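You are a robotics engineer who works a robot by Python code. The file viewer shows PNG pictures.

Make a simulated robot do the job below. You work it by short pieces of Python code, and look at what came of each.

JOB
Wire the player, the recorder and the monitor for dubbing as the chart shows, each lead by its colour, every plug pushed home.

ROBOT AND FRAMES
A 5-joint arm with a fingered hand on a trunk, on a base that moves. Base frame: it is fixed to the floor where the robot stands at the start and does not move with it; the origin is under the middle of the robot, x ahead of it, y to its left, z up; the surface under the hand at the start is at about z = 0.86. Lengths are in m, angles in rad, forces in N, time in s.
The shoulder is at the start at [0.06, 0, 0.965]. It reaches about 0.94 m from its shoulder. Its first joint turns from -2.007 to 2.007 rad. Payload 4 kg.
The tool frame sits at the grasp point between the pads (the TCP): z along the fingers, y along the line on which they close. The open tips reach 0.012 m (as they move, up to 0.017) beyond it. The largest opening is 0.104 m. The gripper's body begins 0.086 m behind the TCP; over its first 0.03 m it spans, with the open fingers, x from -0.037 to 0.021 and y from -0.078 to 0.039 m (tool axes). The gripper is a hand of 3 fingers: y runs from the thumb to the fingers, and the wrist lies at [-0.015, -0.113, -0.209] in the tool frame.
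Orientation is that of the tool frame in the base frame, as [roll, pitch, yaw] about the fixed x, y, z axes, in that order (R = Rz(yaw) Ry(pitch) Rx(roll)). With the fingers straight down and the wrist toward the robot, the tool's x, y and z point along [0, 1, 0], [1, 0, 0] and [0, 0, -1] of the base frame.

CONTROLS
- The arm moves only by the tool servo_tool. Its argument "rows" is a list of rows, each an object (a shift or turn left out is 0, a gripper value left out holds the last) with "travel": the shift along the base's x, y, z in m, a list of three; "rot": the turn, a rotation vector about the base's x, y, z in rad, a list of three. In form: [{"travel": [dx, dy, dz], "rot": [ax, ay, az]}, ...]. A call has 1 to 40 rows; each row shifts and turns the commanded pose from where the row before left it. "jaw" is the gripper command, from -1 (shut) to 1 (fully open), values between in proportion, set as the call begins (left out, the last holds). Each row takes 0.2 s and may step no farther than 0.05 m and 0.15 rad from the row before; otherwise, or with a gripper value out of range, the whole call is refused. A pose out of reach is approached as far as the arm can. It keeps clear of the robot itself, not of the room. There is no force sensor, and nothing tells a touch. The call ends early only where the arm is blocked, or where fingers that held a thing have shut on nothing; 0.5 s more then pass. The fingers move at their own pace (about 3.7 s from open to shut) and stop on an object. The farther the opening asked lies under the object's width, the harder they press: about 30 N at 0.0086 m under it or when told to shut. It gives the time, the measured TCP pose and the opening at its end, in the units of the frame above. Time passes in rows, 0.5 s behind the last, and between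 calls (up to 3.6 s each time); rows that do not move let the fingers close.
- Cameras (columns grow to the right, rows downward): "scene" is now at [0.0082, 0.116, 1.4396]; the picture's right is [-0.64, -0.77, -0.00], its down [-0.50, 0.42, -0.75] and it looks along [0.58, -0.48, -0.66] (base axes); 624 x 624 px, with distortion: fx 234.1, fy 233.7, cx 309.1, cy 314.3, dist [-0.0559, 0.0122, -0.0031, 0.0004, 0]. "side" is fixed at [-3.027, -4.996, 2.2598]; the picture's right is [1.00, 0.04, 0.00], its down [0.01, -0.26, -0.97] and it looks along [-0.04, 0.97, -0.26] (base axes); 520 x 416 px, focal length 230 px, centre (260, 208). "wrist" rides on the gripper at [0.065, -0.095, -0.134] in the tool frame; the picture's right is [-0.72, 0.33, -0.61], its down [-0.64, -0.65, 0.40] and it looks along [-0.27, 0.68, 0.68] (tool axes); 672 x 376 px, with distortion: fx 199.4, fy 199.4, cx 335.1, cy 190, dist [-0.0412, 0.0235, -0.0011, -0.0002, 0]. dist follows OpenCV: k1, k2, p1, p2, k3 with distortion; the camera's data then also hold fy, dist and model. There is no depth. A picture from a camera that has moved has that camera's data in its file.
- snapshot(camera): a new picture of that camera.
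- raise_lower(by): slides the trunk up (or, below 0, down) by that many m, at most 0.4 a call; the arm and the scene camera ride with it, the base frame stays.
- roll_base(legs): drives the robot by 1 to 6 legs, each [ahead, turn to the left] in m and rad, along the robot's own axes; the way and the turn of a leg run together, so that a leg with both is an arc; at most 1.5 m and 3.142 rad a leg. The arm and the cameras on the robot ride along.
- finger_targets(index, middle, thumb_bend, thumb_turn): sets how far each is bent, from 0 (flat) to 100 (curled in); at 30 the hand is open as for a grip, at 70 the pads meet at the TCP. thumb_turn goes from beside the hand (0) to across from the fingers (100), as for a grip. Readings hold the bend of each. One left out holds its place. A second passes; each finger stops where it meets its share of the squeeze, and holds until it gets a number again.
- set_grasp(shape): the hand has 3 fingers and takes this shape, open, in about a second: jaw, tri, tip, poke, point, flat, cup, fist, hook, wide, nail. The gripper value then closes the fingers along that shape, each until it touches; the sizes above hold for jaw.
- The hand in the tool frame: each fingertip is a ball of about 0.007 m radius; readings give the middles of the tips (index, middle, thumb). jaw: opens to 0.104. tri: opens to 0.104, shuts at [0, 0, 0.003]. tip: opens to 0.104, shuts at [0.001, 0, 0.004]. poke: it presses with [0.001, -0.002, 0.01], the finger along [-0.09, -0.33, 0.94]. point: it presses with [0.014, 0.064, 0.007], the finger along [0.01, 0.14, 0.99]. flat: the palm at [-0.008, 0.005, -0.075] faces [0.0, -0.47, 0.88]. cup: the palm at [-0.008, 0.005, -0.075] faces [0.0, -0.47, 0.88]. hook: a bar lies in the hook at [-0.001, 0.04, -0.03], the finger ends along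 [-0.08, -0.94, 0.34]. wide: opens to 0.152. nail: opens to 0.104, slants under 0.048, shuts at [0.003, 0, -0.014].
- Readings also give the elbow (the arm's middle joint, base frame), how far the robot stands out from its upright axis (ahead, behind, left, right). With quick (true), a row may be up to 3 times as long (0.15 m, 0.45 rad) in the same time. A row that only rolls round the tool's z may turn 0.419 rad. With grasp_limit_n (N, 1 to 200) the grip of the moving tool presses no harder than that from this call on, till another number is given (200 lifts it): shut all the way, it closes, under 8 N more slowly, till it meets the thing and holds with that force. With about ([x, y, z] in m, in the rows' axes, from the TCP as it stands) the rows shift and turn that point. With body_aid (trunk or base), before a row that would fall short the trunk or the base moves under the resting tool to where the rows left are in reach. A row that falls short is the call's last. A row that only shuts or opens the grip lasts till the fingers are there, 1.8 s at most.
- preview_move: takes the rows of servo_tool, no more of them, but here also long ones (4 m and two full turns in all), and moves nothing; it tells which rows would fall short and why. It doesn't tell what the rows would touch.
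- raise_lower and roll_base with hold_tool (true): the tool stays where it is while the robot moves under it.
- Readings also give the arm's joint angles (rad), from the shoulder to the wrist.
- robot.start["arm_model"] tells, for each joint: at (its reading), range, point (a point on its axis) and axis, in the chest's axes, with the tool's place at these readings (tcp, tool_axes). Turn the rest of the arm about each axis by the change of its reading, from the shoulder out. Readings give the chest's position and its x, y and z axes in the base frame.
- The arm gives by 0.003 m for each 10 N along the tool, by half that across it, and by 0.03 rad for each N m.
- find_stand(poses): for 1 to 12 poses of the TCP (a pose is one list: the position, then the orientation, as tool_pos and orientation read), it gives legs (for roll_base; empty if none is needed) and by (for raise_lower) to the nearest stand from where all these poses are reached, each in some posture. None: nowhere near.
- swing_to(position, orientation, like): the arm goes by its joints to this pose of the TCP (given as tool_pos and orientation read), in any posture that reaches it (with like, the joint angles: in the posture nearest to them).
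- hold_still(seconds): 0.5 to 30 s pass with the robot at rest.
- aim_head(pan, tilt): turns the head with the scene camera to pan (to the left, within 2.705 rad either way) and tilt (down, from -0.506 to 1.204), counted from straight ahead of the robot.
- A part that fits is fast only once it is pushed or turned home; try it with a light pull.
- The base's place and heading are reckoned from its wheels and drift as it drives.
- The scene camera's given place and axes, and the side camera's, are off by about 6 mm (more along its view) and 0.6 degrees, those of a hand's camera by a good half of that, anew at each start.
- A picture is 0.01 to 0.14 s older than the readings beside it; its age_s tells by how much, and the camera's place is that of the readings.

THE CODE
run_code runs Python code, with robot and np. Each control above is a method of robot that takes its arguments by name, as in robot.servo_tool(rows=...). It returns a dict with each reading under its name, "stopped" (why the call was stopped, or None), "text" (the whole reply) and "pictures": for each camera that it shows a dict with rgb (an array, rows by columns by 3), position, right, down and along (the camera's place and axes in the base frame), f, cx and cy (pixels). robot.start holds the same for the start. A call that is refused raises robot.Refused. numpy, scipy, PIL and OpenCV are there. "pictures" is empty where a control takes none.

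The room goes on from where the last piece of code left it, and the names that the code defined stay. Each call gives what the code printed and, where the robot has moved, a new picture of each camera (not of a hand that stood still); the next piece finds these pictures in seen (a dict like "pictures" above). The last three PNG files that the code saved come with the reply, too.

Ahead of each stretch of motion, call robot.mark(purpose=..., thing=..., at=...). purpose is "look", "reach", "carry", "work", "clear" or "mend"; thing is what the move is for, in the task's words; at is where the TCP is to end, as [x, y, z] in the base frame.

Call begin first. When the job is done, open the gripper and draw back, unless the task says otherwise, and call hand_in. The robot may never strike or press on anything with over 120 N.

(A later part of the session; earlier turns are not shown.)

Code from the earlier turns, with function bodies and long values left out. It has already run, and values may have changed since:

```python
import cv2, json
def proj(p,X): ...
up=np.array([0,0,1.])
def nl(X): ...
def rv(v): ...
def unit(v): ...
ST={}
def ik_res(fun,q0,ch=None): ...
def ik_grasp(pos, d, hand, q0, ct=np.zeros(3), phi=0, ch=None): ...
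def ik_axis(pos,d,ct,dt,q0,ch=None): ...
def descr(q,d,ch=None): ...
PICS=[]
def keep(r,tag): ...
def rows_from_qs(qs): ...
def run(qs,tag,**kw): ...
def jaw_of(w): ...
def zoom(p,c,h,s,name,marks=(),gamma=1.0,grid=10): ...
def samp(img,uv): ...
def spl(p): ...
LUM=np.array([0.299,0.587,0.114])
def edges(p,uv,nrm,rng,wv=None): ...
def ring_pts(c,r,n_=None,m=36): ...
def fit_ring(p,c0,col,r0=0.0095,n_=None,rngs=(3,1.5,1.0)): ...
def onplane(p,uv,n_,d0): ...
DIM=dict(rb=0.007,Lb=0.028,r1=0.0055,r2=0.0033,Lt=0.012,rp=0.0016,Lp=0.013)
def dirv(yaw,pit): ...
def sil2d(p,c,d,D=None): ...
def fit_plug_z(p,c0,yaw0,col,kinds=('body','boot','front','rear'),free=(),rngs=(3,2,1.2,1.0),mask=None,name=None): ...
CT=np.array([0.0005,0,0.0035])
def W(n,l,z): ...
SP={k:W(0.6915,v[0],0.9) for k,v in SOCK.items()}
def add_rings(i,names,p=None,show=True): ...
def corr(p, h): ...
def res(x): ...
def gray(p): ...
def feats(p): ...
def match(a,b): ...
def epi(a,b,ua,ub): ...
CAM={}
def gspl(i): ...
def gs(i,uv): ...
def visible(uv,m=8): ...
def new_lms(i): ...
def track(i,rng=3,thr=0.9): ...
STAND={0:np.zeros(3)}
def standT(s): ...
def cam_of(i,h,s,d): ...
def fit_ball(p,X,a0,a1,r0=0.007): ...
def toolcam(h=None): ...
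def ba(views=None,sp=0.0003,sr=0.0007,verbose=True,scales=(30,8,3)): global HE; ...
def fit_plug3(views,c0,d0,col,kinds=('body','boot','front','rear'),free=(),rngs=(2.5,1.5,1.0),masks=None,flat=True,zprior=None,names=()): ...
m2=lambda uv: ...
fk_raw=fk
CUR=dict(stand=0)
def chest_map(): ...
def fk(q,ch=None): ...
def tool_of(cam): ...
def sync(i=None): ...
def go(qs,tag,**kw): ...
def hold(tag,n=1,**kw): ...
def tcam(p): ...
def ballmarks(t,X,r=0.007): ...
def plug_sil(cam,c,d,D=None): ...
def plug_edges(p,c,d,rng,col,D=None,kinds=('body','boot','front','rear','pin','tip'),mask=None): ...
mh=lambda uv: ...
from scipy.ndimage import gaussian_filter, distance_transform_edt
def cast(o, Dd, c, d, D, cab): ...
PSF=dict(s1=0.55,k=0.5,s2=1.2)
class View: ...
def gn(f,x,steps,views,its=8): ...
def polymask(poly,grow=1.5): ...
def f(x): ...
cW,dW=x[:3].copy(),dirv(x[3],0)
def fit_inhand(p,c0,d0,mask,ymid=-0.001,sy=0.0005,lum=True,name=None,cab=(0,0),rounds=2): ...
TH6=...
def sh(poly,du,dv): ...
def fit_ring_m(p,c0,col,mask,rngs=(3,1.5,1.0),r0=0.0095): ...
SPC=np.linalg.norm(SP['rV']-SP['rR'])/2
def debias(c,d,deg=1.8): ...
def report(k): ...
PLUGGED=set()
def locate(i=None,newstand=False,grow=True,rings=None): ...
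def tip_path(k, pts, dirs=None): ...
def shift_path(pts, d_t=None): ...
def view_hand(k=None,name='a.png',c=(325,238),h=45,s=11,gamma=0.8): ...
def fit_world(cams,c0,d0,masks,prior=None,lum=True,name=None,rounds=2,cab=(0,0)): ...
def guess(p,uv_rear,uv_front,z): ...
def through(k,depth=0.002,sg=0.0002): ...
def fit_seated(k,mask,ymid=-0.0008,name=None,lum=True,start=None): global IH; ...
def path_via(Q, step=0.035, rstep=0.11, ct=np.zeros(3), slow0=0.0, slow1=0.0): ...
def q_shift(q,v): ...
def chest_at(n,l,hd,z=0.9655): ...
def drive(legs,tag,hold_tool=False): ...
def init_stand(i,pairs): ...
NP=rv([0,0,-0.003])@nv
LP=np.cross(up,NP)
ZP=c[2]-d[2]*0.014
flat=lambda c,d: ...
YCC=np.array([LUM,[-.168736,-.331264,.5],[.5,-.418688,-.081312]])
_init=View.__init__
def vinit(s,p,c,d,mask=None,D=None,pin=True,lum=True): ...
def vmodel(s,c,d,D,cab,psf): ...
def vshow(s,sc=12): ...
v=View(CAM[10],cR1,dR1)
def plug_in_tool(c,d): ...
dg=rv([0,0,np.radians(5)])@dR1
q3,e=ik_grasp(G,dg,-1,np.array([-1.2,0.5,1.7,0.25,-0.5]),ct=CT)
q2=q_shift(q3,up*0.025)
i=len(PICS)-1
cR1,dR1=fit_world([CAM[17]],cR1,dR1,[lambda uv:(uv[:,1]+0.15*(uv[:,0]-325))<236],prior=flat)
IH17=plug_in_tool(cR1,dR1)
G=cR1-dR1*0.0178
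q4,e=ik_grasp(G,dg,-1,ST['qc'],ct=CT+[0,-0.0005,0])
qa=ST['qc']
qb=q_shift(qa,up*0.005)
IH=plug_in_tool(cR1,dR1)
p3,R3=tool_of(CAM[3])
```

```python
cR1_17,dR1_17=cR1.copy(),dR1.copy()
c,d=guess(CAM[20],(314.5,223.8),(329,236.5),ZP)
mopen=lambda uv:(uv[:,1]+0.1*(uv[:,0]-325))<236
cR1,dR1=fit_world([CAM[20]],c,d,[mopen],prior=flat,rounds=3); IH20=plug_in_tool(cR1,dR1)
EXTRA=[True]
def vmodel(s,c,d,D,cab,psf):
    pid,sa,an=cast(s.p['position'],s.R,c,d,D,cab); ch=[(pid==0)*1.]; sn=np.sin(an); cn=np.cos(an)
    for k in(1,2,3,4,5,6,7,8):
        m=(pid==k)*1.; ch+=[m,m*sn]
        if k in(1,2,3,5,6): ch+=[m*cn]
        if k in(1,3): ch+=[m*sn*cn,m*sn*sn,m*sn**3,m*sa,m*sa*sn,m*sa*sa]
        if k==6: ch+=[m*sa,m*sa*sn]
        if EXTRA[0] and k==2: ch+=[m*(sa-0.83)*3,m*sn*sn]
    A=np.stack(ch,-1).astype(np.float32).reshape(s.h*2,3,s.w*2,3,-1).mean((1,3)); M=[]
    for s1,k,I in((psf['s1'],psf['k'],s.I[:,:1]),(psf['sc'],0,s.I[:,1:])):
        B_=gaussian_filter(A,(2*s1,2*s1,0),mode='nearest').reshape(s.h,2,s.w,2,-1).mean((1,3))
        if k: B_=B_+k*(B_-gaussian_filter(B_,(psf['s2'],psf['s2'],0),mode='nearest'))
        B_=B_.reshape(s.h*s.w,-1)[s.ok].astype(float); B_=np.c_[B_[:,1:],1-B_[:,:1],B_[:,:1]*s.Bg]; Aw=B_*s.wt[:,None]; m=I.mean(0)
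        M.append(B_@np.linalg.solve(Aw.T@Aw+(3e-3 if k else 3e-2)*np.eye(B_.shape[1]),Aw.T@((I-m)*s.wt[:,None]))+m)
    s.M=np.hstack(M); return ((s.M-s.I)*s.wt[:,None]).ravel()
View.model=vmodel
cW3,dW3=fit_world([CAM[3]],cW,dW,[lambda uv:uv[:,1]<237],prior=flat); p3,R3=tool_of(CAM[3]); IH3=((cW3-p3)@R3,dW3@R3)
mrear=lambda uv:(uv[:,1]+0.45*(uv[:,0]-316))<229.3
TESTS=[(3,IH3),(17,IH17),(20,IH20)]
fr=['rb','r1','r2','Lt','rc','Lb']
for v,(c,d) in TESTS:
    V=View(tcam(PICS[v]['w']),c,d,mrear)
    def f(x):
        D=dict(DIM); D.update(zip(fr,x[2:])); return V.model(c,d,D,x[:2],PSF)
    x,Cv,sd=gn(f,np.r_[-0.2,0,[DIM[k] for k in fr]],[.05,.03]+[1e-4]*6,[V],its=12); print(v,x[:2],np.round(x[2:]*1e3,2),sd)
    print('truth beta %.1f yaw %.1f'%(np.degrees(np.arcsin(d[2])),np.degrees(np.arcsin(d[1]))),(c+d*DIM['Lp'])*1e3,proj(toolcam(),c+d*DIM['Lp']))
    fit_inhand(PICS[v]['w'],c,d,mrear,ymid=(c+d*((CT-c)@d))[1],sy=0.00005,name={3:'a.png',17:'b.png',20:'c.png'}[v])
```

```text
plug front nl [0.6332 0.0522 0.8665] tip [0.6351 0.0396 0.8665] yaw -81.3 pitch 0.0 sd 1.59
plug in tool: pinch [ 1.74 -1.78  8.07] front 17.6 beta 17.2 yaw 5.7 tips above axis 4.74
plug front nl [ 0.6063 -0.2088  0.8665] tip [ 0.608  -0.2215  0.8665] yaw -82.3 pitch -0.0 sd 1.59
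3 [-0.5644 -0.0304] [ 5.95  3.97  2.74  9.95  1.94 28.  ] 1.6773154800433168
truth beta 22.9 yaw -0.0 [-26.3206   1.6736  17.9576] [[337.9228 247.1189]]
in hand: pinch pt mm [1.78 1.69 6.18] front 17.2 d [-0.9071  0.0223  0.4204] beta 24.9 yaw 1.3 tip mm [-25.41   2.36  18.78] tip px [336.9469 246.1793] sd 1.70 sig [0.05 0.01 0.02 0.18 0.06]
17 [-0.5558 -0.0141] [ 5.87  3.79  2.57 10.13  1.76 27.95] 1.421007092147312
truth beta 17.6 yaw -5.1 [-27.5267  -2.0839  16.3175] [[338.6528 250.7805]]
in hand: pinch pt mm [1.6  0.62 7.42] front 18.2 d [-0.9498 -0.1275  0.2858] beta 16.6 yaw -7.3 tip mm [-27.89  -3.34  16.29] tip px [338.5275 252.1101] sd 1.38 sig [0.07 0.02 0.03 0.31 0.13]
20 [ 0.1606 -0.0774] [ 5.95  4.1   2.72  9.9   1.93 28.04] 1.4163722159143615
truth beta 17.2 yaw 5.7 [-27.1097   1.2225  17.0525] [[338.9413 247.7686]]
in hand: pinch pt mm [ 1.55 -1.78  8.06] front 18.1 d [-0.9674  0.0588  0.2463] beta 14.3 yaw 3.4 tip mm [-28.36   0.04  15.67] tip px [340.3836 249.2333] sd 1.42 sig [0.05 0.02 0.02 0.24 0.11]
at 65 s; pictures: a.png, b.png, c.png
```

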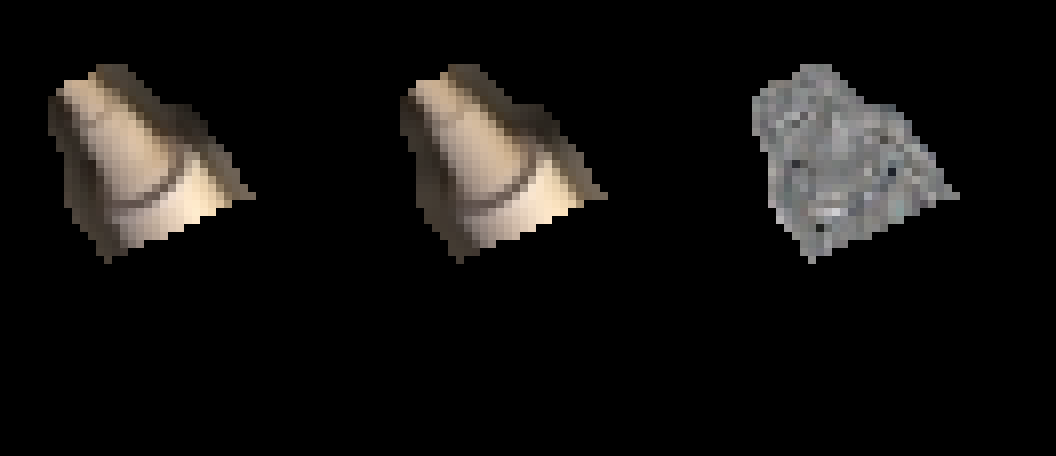

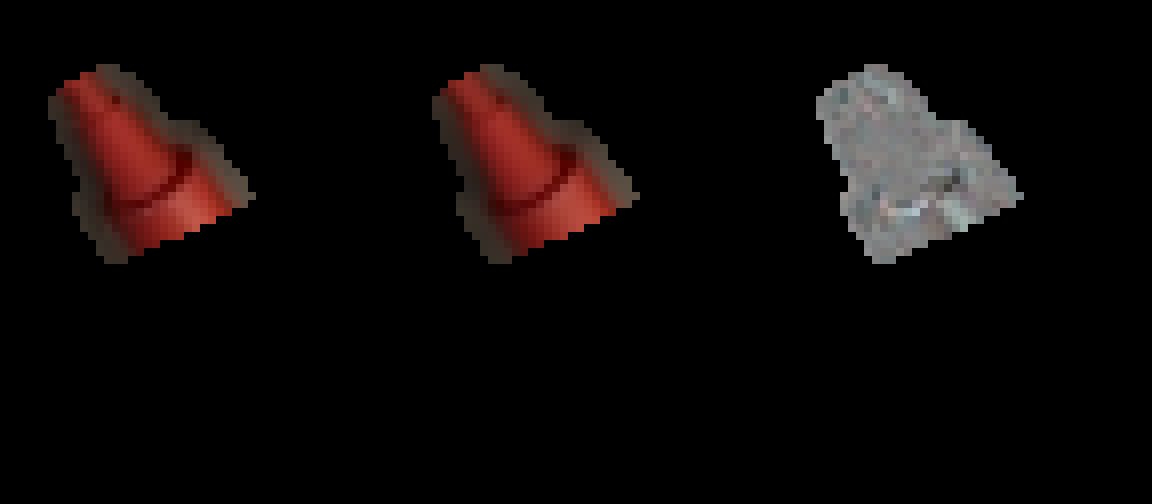

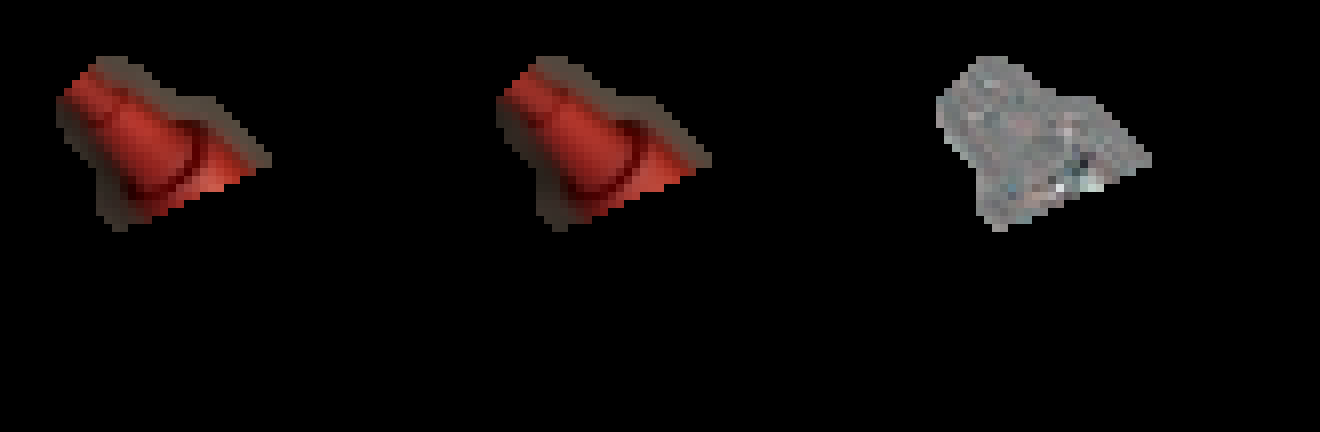

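```python
DIM.update(rc=0.00193,rb=0.00595,r1=0.004,r2=0.0027)
G=cR1-dR1*0.0175; G[2]=ZP+0.0032
q4,e=ik_grasp(G,dR1,-1,ST['qc'],ct=CT+[0,-0.0005,0]); print(descr(q4,dR1))
qm=q_shift((ST['qc']+q4)/2,up*0.001)
r=go([ST['qc'],qm,q4],'R1 touch2'); IH=plug_in_tool(cR1,dR1)
r=hold('R1 shut2',jaw=-1,grasp_limit_n=8); IH=plug_in_tool(cR1,dR1); view_hand()
IHr=fit_inhand(PICS[-1]['w'],*IH,polymask(sh(TH6,1,1.5)),ymid=-0.0007,sy=0.00005,name='b.png',rounds=3)
```

```text
q=[-1.253  0.457  1.745  0.199 -0.599] beta=22.3 phi=0.0 cam=[0.5205 0.166  0.9725]
[21 R1 touch2] t=65.4 stopped=None p=[ 0.6279 -0.1116  0.8735] q=[-1.251  0.461  1.744  0.202 -0.597] w=0.0281 bend=[59.0, 93.0, 60.0, 100.0] tips=[[0.0003, 0.0202, 0.004], [-0.0088, -0.0028, -0.0469], [0.0003, -0.0219, 0.0033]] cp=[0.1377 0.3069 0.9639]
   located 21 76 lms ['pIL', 'pIV', 'rV', 'rL', 'rR', 'oV'] med err 0.07 dev [0.63 0.97 0.39 2.98 2.66 1.46]
   pose err mm (n,l,z) [ 0.2  -0.36  0.24] mrad [ 1.8  0.8 -2.3]
plug in tool: pinch [ 1.8  -0.64  6.68] front 17.1 beta 22.2 yaw 0.1 tips above axis 3.44
[22 R1 shut2] t=67.1 stopped=None p=[ 0.627  -0.1127  0.8738] q=[-1.253  0.459  1.744  0.204 -0.597] w=0.0077 bend=[67.0, 96.0, 68.0, 100.0] tips=[[0.0016, 0.0104, 0.004], [-0.0091, -0.0031, -0.0521], [0.0009, -0.0097, 0.0026]] cp=[0.1376 0.3069 0.9639]
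   located 22 101 lms ['pIL', 'pIV', 'rV', 'rL', 'rR', 'oV'] med err 0.06 dev [-0.69  0.08  0.03  1.7  -0.27  1.43]
plug in tool: pinch [ 1.79 -0.16  6.67] front 17.6 beta 22.1 yaw 0.1 tips above axis 3.43
a.png origin 280 193 scale 11
in hand: pinch pt mm [ 1.38 -0.7   5.77] front 16.2 d [-0.9325 -0.0069  0.361 ] beta 21.2 yaw -0.4 tip mm [-25.62  -0.9   16.22] tip px [337.6689 248.5977] sd 1.51 sig [0.09 0.02 0.03 0.29 0.12]
at 67 s; pictures: scene, wrist, side, a.png, b.png
```

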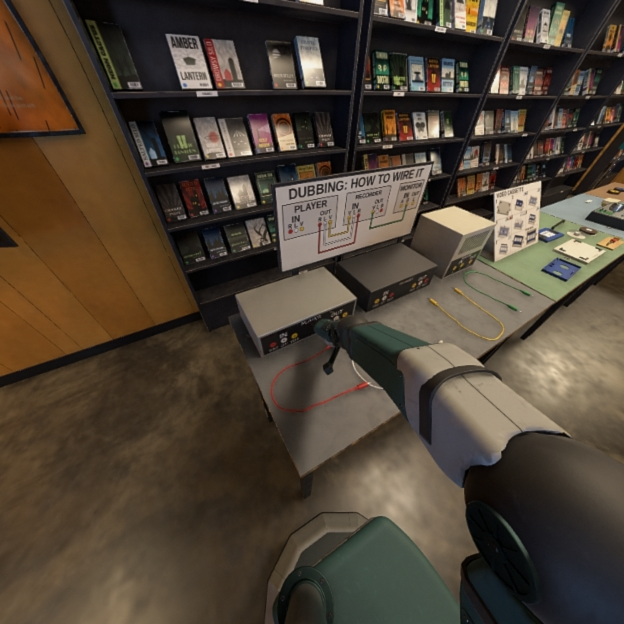

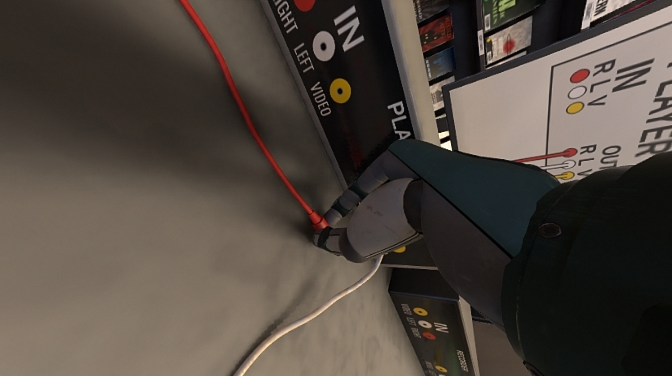

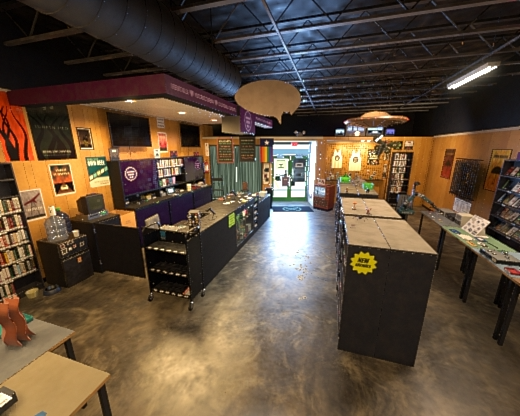

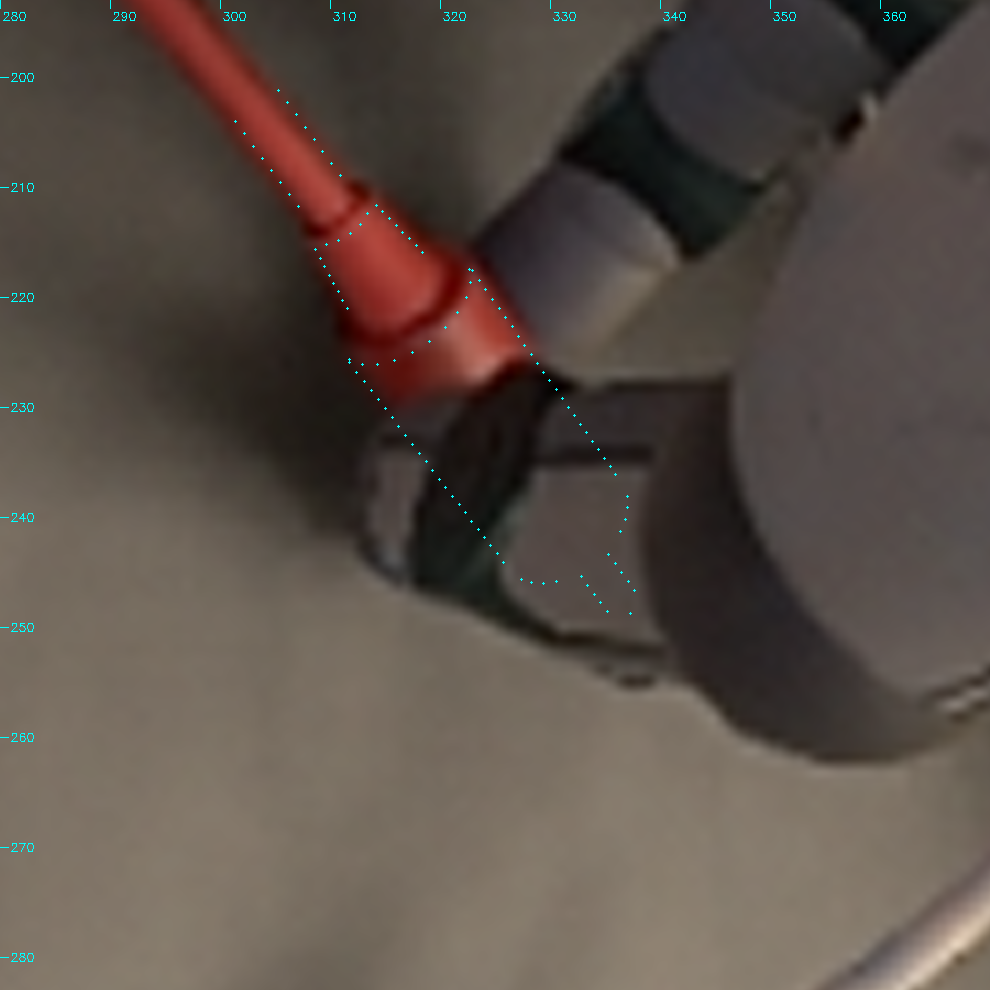

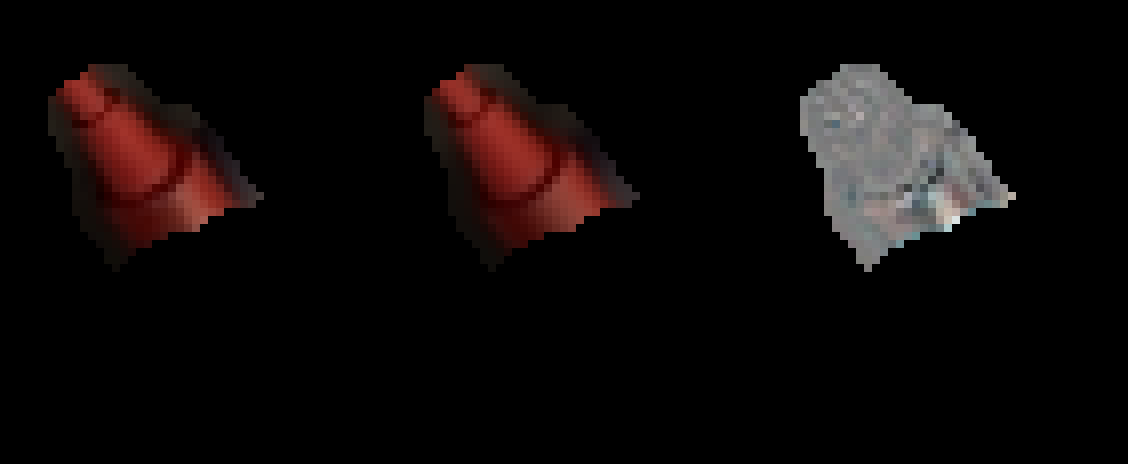

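```python
HS=np.array([(0.001,0.011,0.004,.0075),(0.001,0.022,-0.012,.008),(0.001,0.03,-0.03,.009),(0.003,0.028,-0.06,.013),(-0.012,0.015,-0.03,.01),(-0.016,0.028,-0.06,.013),(-0.008,0.008,-0.085,.03),(-0.012,-0.035,-0.11,.033),(-0.015,-0.07,-0.153,.036),(-0.015,-0.113,-0.209,.045),(0,-0.011,0.003,.0085),(0,-0.024,-0.018,.01),(0,-0.035,-0.045,.013),(0.003,-0.035,-0.075,.02),(0.068,-0.103,-0.142,.027)])
HN=['i0','i1','i2','i3','m1','m2','palm','h2','h3','wrist','t0','t1','t2','t3','cam']
BOX=dict(player=((0.692,-0.056,0.86),(0.89,0.275,0.947)),rec=((0.691,-0.44,0.86),(0.89,-0.112,0.947)),mon=((0.69,-0.735,0.86),(0.92,-0.51,1.05)),chart=((0.885,-0.56,0.9),(0.92,0.15,1.3)))
def clearance(qs,plugs=True,ch=None):
    best={}
    for j,q in enumerate(qs):
        p,R=fk(q,ch); X=p+HS[:,:3]@R.T; Y=nl(X); ds={k:np.linalg.norm(np.maximum(np.maximum(np.array(a)-Y,Y-np.array(b)),0),axis=1) for k,(a,b) in BOX.items()}
        tb=Y[:,2]-(ZP-0.006); tb[[0,10]]=1; ds['table']=tb
        for k in PLUGGED if plugs else ():
            s=np.clip((X-SP[k])@NP,-0.032,0); ds[k]=np.linalg.norm(X-SP[k]-np.outer(s,NP),axis=1)-0.006
        for k,d in ds.items():
            d=d-HS[:,3]
            if k not in best or d.min()<best[k][0]: best[k]=(d.min(),HN[d.argmin()],j)
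    print('clear mm:',{k:(round(v[0]*1e3),v[1],v[2]) for k,v in best.items() if v[0]<0.06},'rows',len(qs)-1)
IH=fit_inhand(PICS[-1]['w'],*IHr,polymask(sh(TH6,1,1.5)),ymid=-0.0002,sy=0.00005,rounds=1); IH_grasp=IH
tip_t=IH[0]+IH[1]*DIM['Lp']
qa=ST['qc']; q1=q_shift(qa,up*0.02-NP*0.003+LP*0.003)
qb,e=ik_axis(SP['pR']-NP*0.008,NP,tip_t,IH[1],np.array([-1.27,0.74,1.1,1.0,-2.08])); print(e,descr(qb,NP))
qs=path_via([qa,q1,qb],step=0.02,rstep=0.1,slow0=1.5); clearance(qs)
for q in qs[::2]:
    p,R=fk(q); print(nl(p+R@tip_t)[0],end=' ')
```

```text
in hand: pinch pt mm [ 1.56 -0.2   6.21] front 16.5 d [-0.9314 -0.0008  0.364 ] beta 21.3 yaw -0.0 tip mm [-25.76  -0.23  16.88] tip px [337.5691 248.2249] sd 1.51 sig [0.1  0.02 0.04 0.34 0.12]
1.2368368223461625e-12 q=[-1.29   0.62   1.312  0.902 -2.093] beta=21.3 phi=43.9 cam=[0.5448 0.0579 1.0435]
clear mm: {'player': (16, 'm2', 15), 'table': (16, 'i1', 0), 'pL': (16, 't0', 23)} rows 23
[0.6348 0.0406 0.8674] [0.6325 0.043  0.8825] [0.632  0.0436 0.8885] [0.633  0.0435 0.8912] [0.635  0.0433 0.8941] [0.6383 0.0431 0.8969] [0.6429 0.043  0.8995] [0.6488 0.0432 0.9017] [0.6559 0.044  0.9032] [0.6638 0.0453 0.9038] [0.6722 0.0474 0.9033] [0.6803 0.0499 0.9015]
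at 67 s; pictures: none, as the robot has not moved
```

```python
def base_xyz(X):
    M,t=standT(STAND[CUR['stand']]); return [float(v) for v in M.T@(np.array(X)-t)]
def mark(purpose,thing,X): robot.mark(purpose=purpose,thing=thing,at=base_xyz(X))
mark('carry','red lead, first plug',fk(qb)[0])
r=go(qs,'R1 pre'); report('pR'); view_hand('pR')
IHr=fit_inhand(PICS[-1]['w'],*IH,polymask(sh(TH6,0.5,1)),ymid=-0.0003,sy=0.00005,name='b.png',rounds=3); IH=IHr; report('pR')
zoom(PICS[-1]['s'],(335,322),25,16,'c.png',gamma=0.7)
```

```text
[23 R1 pre] t=72.2 stopped=None p=[ 0.646  -0.1326  0.9032] q=[-1.288  0.623  1.314  0.899 -2.093] w=0.0076 bend=[67.0, 100.0, 68.0, 100.0] tips=[[0.0016, 0.0104, 0.004], [-0.0072, -0.0015, -0.0599], [0.0009, -0.0097, 0.0026]] cp=[0.1378 0.3068 0.9638]
   located 23 9 lms [] med err 0.13 dev [-0.08  0.36  0.91  0.31  0.3  -1.44]
   pose err mm (n,l,z) [ 0.92 -1.2  -1.11] mrad [-0.2  0.  -0.6]
tip rel pR: n -7.08 l -1.21 z -1.10 mm; yaw -0.0 pitch 0.0 deg
a.png origin 280 193 scale 11
in hand: pinch pt mm [ 1.65 -0.29  6.36] front 16.4 d [-0.9289 -0.0332  0.3688] beta 21.6 yaw -1.9 tip mm [-25.48  -1.26  17.13] tip px [336.8624 249.0362] sd 1.58 sig [0.11 0.02 0.04 0.39 0.13]
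tip rel pR: n -7.24 l -2.19 z -0.62 mm; yaw -1.6 pitch 1.1 deg
c.png origin 310 297 scale 16
at 72 s; pictures: scene, wrist, side, a.png, b.png, c.png
```

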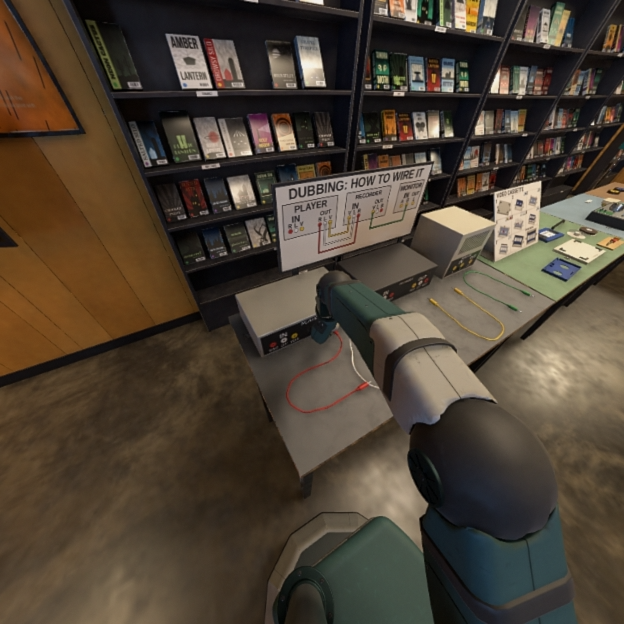

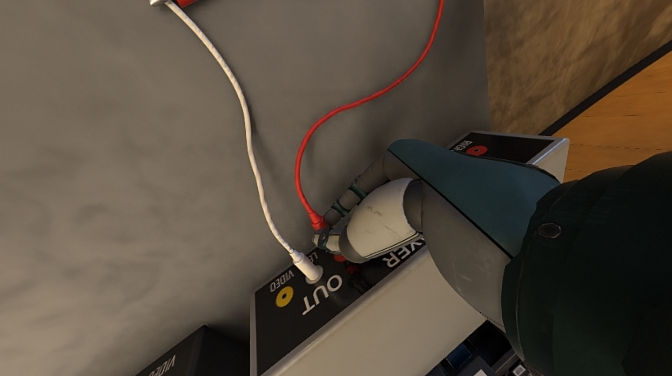

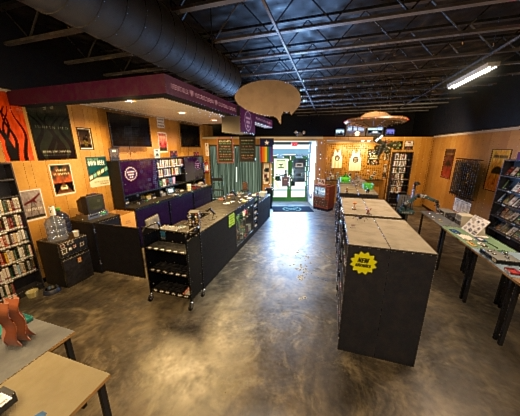

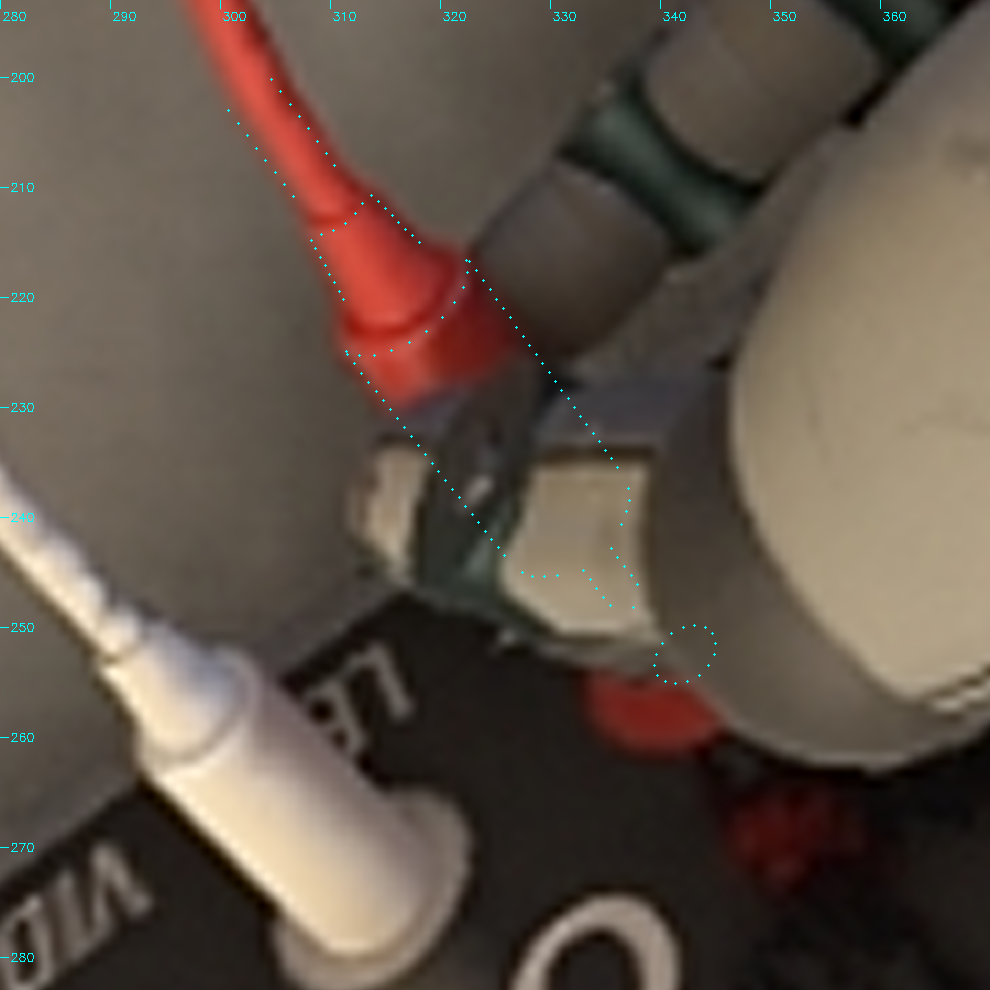

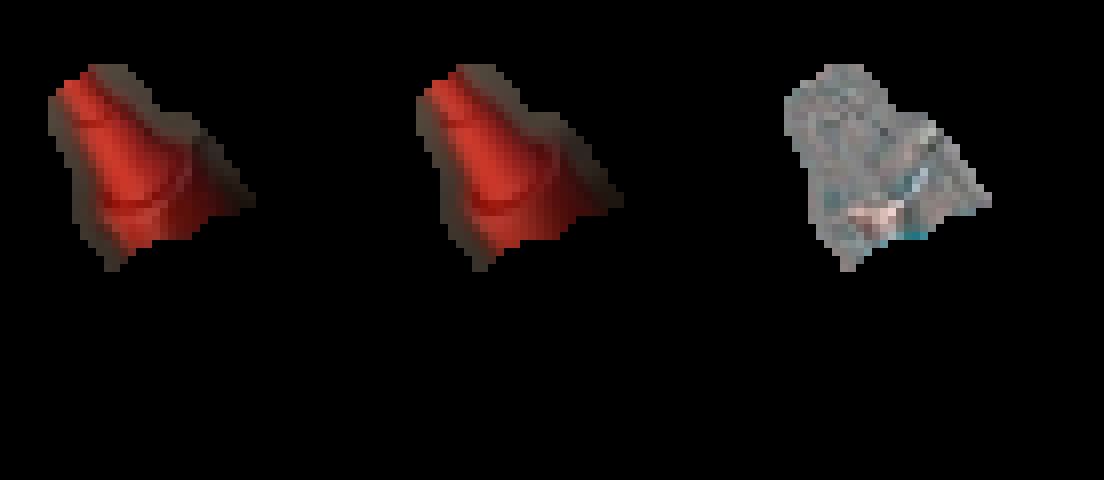

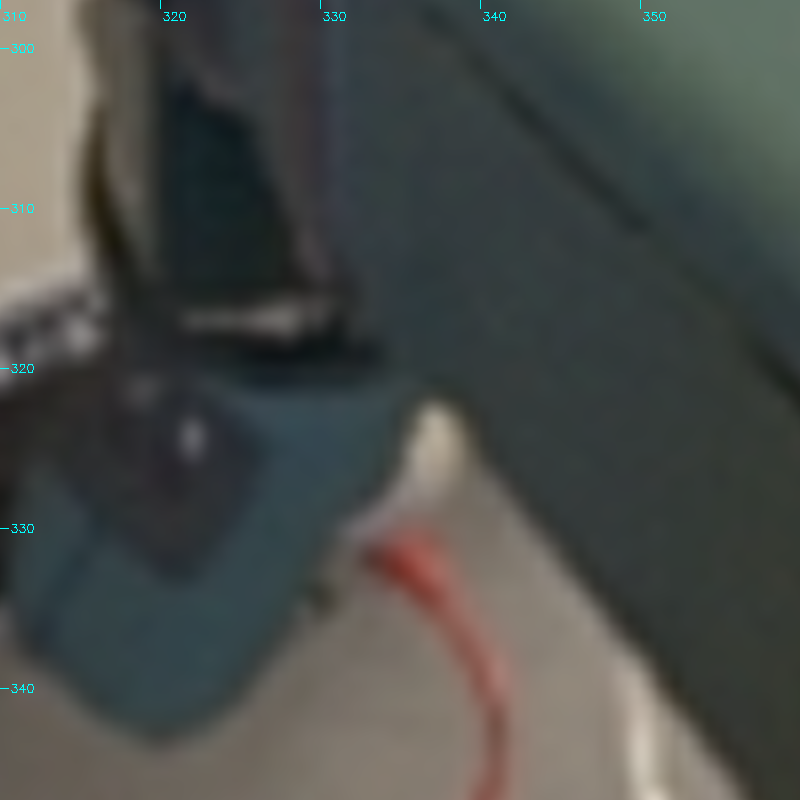

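```python
HAND=np.zeros((376,672),np.uint8)
cv2.fillPoly(HAND,[np.array([(305,256),(306,235),(300,205),(322,205),(345,182),(385,148),(393,138),(415,138),(470,153),(540,165),(562,180),(672,148),(672,376),(525,376),(503,332),(455,290),(428,250),(422,241),(365,272),(345,272),(318,266)])],1)
HD=cv2.dilate(HAND,np.ones((5,5),np.uint8))
locate(23,grow=False,rings=['pV','pIR'])
BAV=[0,1,2,3,5,6,7,10,14,15,16,17,22,23]
ba(views=BAV,sp=0.0004,sr=0.0012,scales=(10,3)); SP['pL']=SP['pV']+LP*SPC; SP['pR']=SP['pV']+LP*2*SPC; sync(23)
print(fit_ring_m(CAM[23],SP['pL'],'w',lambda uv:(uv[:,0]+uv[:,1])>588),proj(CAM[23],SP['pL']))
print(fit_ring_m(CAM[23],SP['pR'],'r',lambda uv:uv[:,1]>256+0.3*(uv[:,0]-334)),proj(CAM[23],SP['pR']))
c,d=fit_world([CAM[23]],SP['pL'],NP,[lambda uv:(uv[:,0]+uv[:,1])<579],prior=through('pL')); print('white gap',(SP['pL']-c)@NP*1e3)
IH=fit_inhand(PICS[-1]['w'],*IH,polymask(sh(TH6,0.5,1)),ymid=-0.0003,sy=0.00005,rounds=1); report('pR')
```

```text
located 23 16 lms ['pV'] med err 0.14 dev [-0.04  0.38  1.1   0.1  -0.13 -1.46]
cost 383/1001 HE mm/mrad [ 2.46  1.68  0.68  0.28 -3.35  4.61] +- [0.26 0.22 0.41 0.94 0.71 0.72] {1: array([-0.0024, -0.0014,  0.0289])}
7 8 med err 0.02 [-0.12 -0.02 -0.38 -0.09 -0.13 -0.13]
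10 16 med err 0.02 [ 0.33 -0.24  0.44  0.33 -0.39 -2.03]
14 20 med err 0.02 [-0.51 -0.68 -0.76  0.26 -0.83  2.1 ]
15 20 med err 0.03 [ 0.17  0.36  0.55 -0.21  0.25  0.49]
16 29 med err 0.02 [-0.09  0.43  0.41 -0.96 -1.09 -0.03]
17 99 med err 0.01 [ 0.44 -0.05 -0.42  0.34 -0.29 -0.89]
22 107 med err 0.01 [-0.5  -0.12  0.25 -0.35 -0.76  1.42]
23 17 med err 0.03 [ 0.1  -0.07  0.64 -0.   -0.71 -0.82]
{'mA': [0.6904, -0.5744, 0.9006], 'mB': [0.6903, -0.6241, 0.9006], 'mO': [0.6902, -0.6839, 0.9006], 'oL': [0.6911, -0.3668, 0.9006], 'oR': [0.691, -0.4006, 0.9007], 'oV': [0.6911, -0.3329, 0.9006], 'pIL': [0.6924, 0.199, 0.9007], 'pIR': [0.6924, 0.2329, 0.9007], 'pIV': [0.6923, 0.1652, 0.9006], 'pV': [0.6919, -0.0164, 0.9007], 'rL': [0.6915, -0.1851, 0.9006], 'rR': [0.6915, -0.2191, 0.9006], 'rV': [0.6916, -0.1512, 0.9006]}
(array([313.7483, 273.837 ]), np.float64(0.1000544353646736), np.float64(0.48333333333333334)) [[313.64   273.8995]]
(array([342.2315, 252.3968]), np.float64(0.15089338926130597), np.float64(0.2833333333333333)) [[342.2174 252.5398]]
plug front nl [0.6933 0.0174 0.9007] tip [0.7061 0.0176 0.9013] yaw 1.0 pitch 2.7 sd 2.01
white gap -1.3433934067309006
in hand: pinch pt mm [ 1.59 -0.3   6.24] front 16.6 d [-0.9292 -0.035   0.3679] beta 21.6 yaw -2.0 tip mm [-25.72  -1.32  17.05] tip px [336.849 249.113] sd 1.57 sig [0.11 0.02 0.04 0.39 0.14]
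tip rel pR: n -7.09 l -2.17 z -0.77 mm; yaw -1.6 pitch 1.2 deg
at 72 s; pictures: none, as the robot has not moved
```

```python
mark('work','red plug into player OUT R',ST['P']+NP*0.02)
dnow=ST['RR']@IH[1]
r=go(tip_path('pR',[(-4.5,-0.7,-0.2),(-2,0,0)],[unit(dnow+NP),NP]),'R1 near'); report('pR')
IH=fit_inhand(PICS[-1]['w'],*IH,polymask(sh(TH6,0.5,1)),ymid=-0.0003,sy=0.00005,rounds=1); report('pR')
```

```text
[24 R1 near] t=73.1 stopped=None p=[ 0.6506 -0.1335  0.9059] q=[-1.292  0.641  1.279  0.93  -2.122] w=0.0076 bend=[67.0, 100.0, 68.0, 100.0] tips=[[0.0016, 0.0104, 0.004], [-0.0072, -0.0015, -0.0599], [0.0009, -0.0097, 0.0026]] cp=[0.1377 0.3069 0.9638]
   located 24 16 lms ['pV'] med err 0.09 dev [ 0.34  1.04  0.26 -2.01 -0.23 -0.92]
   pose err mm (n,l,z) [-0.45  0.08  0.72] mrad [-4.1 -6.5  3.3]
tip rel pR: n -2.40 l 0.17 z 0.95 mm; yaw 0.2 pitch 0.4 deg
in hand: pinch pt mm [ 1.58 -0.3   6.22] front 16.6 d [-0.9298 -0.0362  0.3662] beta 21.5 yaw -2.1 tip mm [-25.77  -1.36  16.99] tip px [336.917  249.1608] sd 1.58 sig [0.09 0.02 0.03 0.32 0.12]
tip rel pR: n -2.38 l 0.20 z 1.03 mm; yaw 0.2 pitch 0.5 deg
at 73 s; pictures: scene, wrist, side
```

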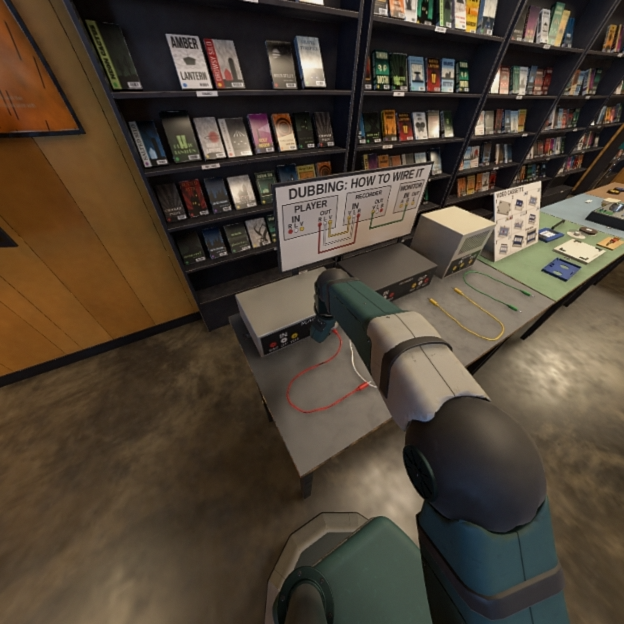

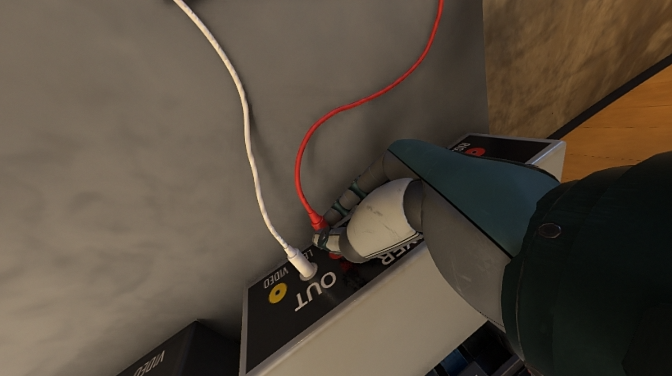

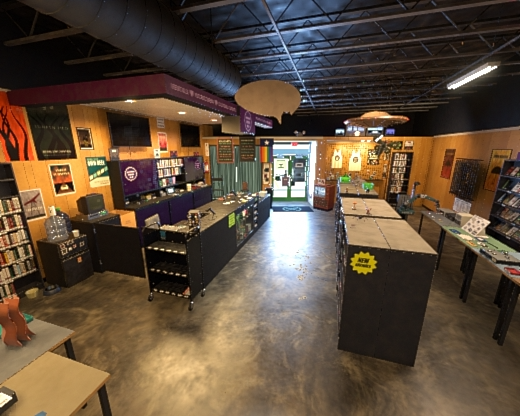

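```python
r=go(tip_path('pR',[(-1.3,0,0.2),(0.5,0,0.2),(2.5,0,0.2),(4.8,0,0.2)]),'R1 half'); report('pR'); view_hand('pR')
IH=fit_inhand(PICS[-1]['w'],*IH,polymask(sh(TH6,0.5,0.7)),ymid=-0.0003,sy=0.00005,rounds=2); report('pR')
```

```text
[25 R1 half] t=74.4 stopped=None p=[ 0.6573 -0.1341  0.905 ] q=[-1.295  0.672  1.225  0.967 -2.117] w=0.0076 bend=[67.0, 100.0, 68.0, 100.0] tips=[[0.0016, 0.0104, 0.004], [-0.0072, -0.0015, -0.0599], [0.0006, -0.0101, 0.0027]] cp=[0.1375 0.307  0.9638]
   located 25 25 lms ['pV'] med err 0.09 dev [ 0.18 -0.22 -0.44 -0.02  0.39  0.2 ]
   pose err mm (n,l,z) [-0.48  0.37 -0.04] mrad [0.8 2.7 2.8]
tip rel pR: n 4.32 l 0.46 z 0.07 mm; yaw 0.2 pitch -0.2 deg
a.png origin 280 193 scale 11
in hand: pinch pt mm [ 1.59 -0.3   6.44] front 15.4 d [-0.9365 -0.0986  0.3366] beta 19.7 yaw -5.7 tip mm [-24.78  -3.07  15.92] tip px [336.284  249.8886] sd 1.65 sig [0.08 0.02 0.03 0.29 0.11]
tip rel pR: n 3.08 l -0.37 z 1.75 mm; yaw -1.2 pitch 3.6 deg
at 74 s; pictures: scene, wrist, side, a.png
```

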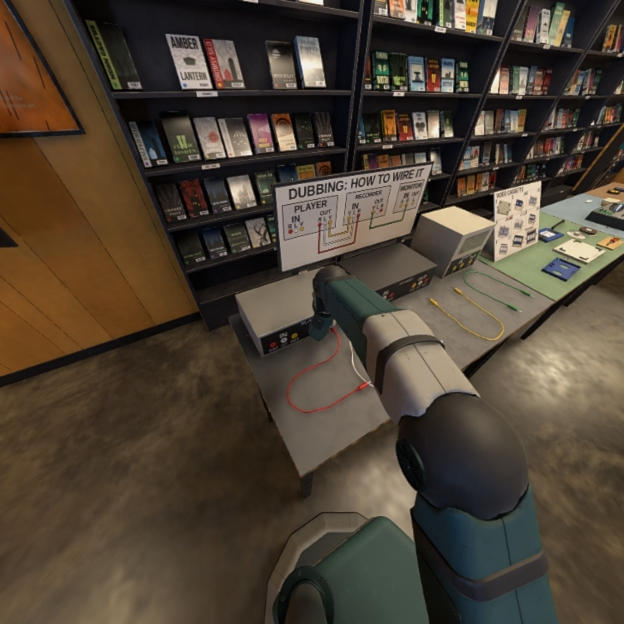

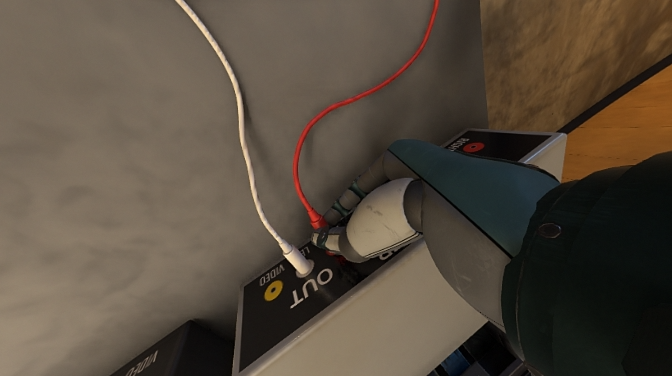

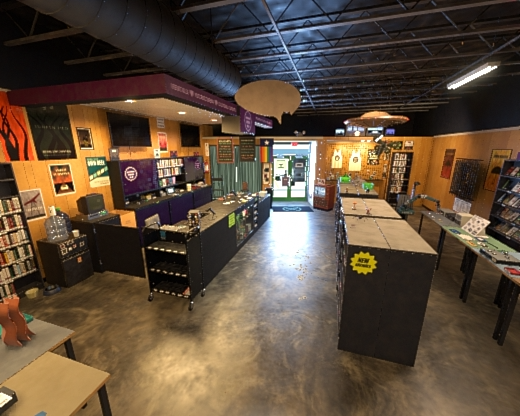

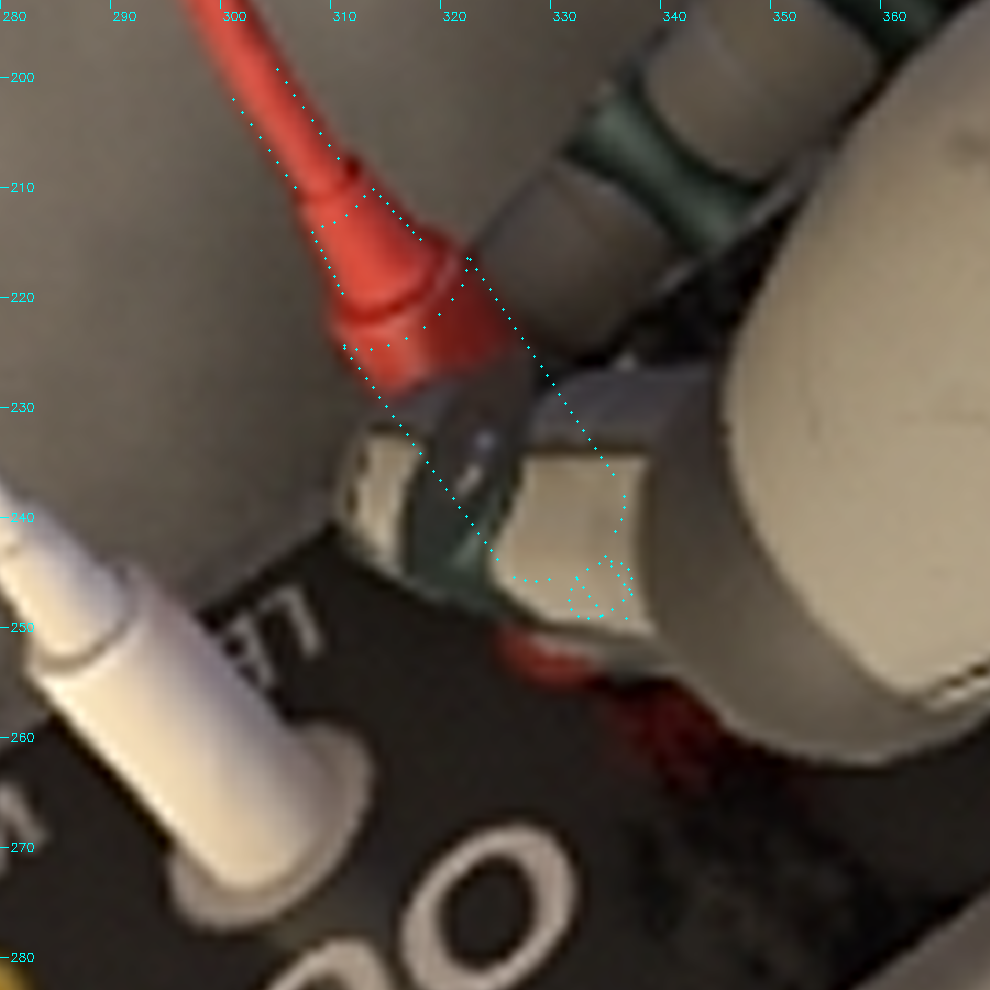

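```python
ol,oz,gap=fit_seated('pR',polymask(sh(TH6,0,0)),ymid=-0.0003)
ol=float(np.clip(ol,-1,1)); oz=float(np.clip(oz,-1,1))
r=go(shift_path([(0,-ol/2,-oz/2),(0,-ol,-oz),(1.2,-ol,-oz),(2.4,-ol,-oz),(3.5,-ol,-oz)]),'R1 push1',grasp_limit_n=20); report('pR'); view_hand('pR')
ol,oz,gap=fit_seated('pR',polymask(sh(TH6,0,-1)),ymid=-0.0003,name='b.png')
```

```text
plug front nl [0.6818 0.0515 0.9006] tip [0.6946 0.0513 0.9007] yaw -0.8 pitch 0.2 sd 1.64
pinch [ 2.294  -0.1061  6.1119] front 15.5 GAP 10.32 mm pinch off axis l 0.38 z -0.08
[26 R1 push1] t=75.8 stopped=None p=[ 0.66   -0.1365  0.9064] q=[-1.297  0.681  1.204  0.976 -2.117] w=0.0034 bend=[69.0, 93.0, 70.0, 100.0] tips=[[0.0012, 0.0093, 0.0022], [-0.0083, -0.0036, -0.0477], [0.0025, -0.0026, 0.002]] cp=[0.1375 0.3071 0.9639]
   located 26 29 lms ['pV'] med err 0.10 dev [-0.6  -0.42  0.2   0.2  -1.07 -0.35]
   pose err mm (n,l,z) [-0.05  0.39  0.88] mrad [-0.3  1.4 -0.2]
tip rel pR: n 5.91 l -0.02 z 0.93 mm; yaw -0.8 pitch 0.1 deg
a.png origin 280 193 scale 11
plug front nl [0.6877 0.0511 0.9007] tip [0.7005 0.0515 0.9007] yaw 2.0 pitch 0.2 sd 1.94
pinch [ 2.7297 -0.3258  7.5928] front 17.8 GAP 4.42 mm pinch off axis l -0.83 z -0.08
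at 76 s; pictures: scene, wrist, side, a.png, b.png
```

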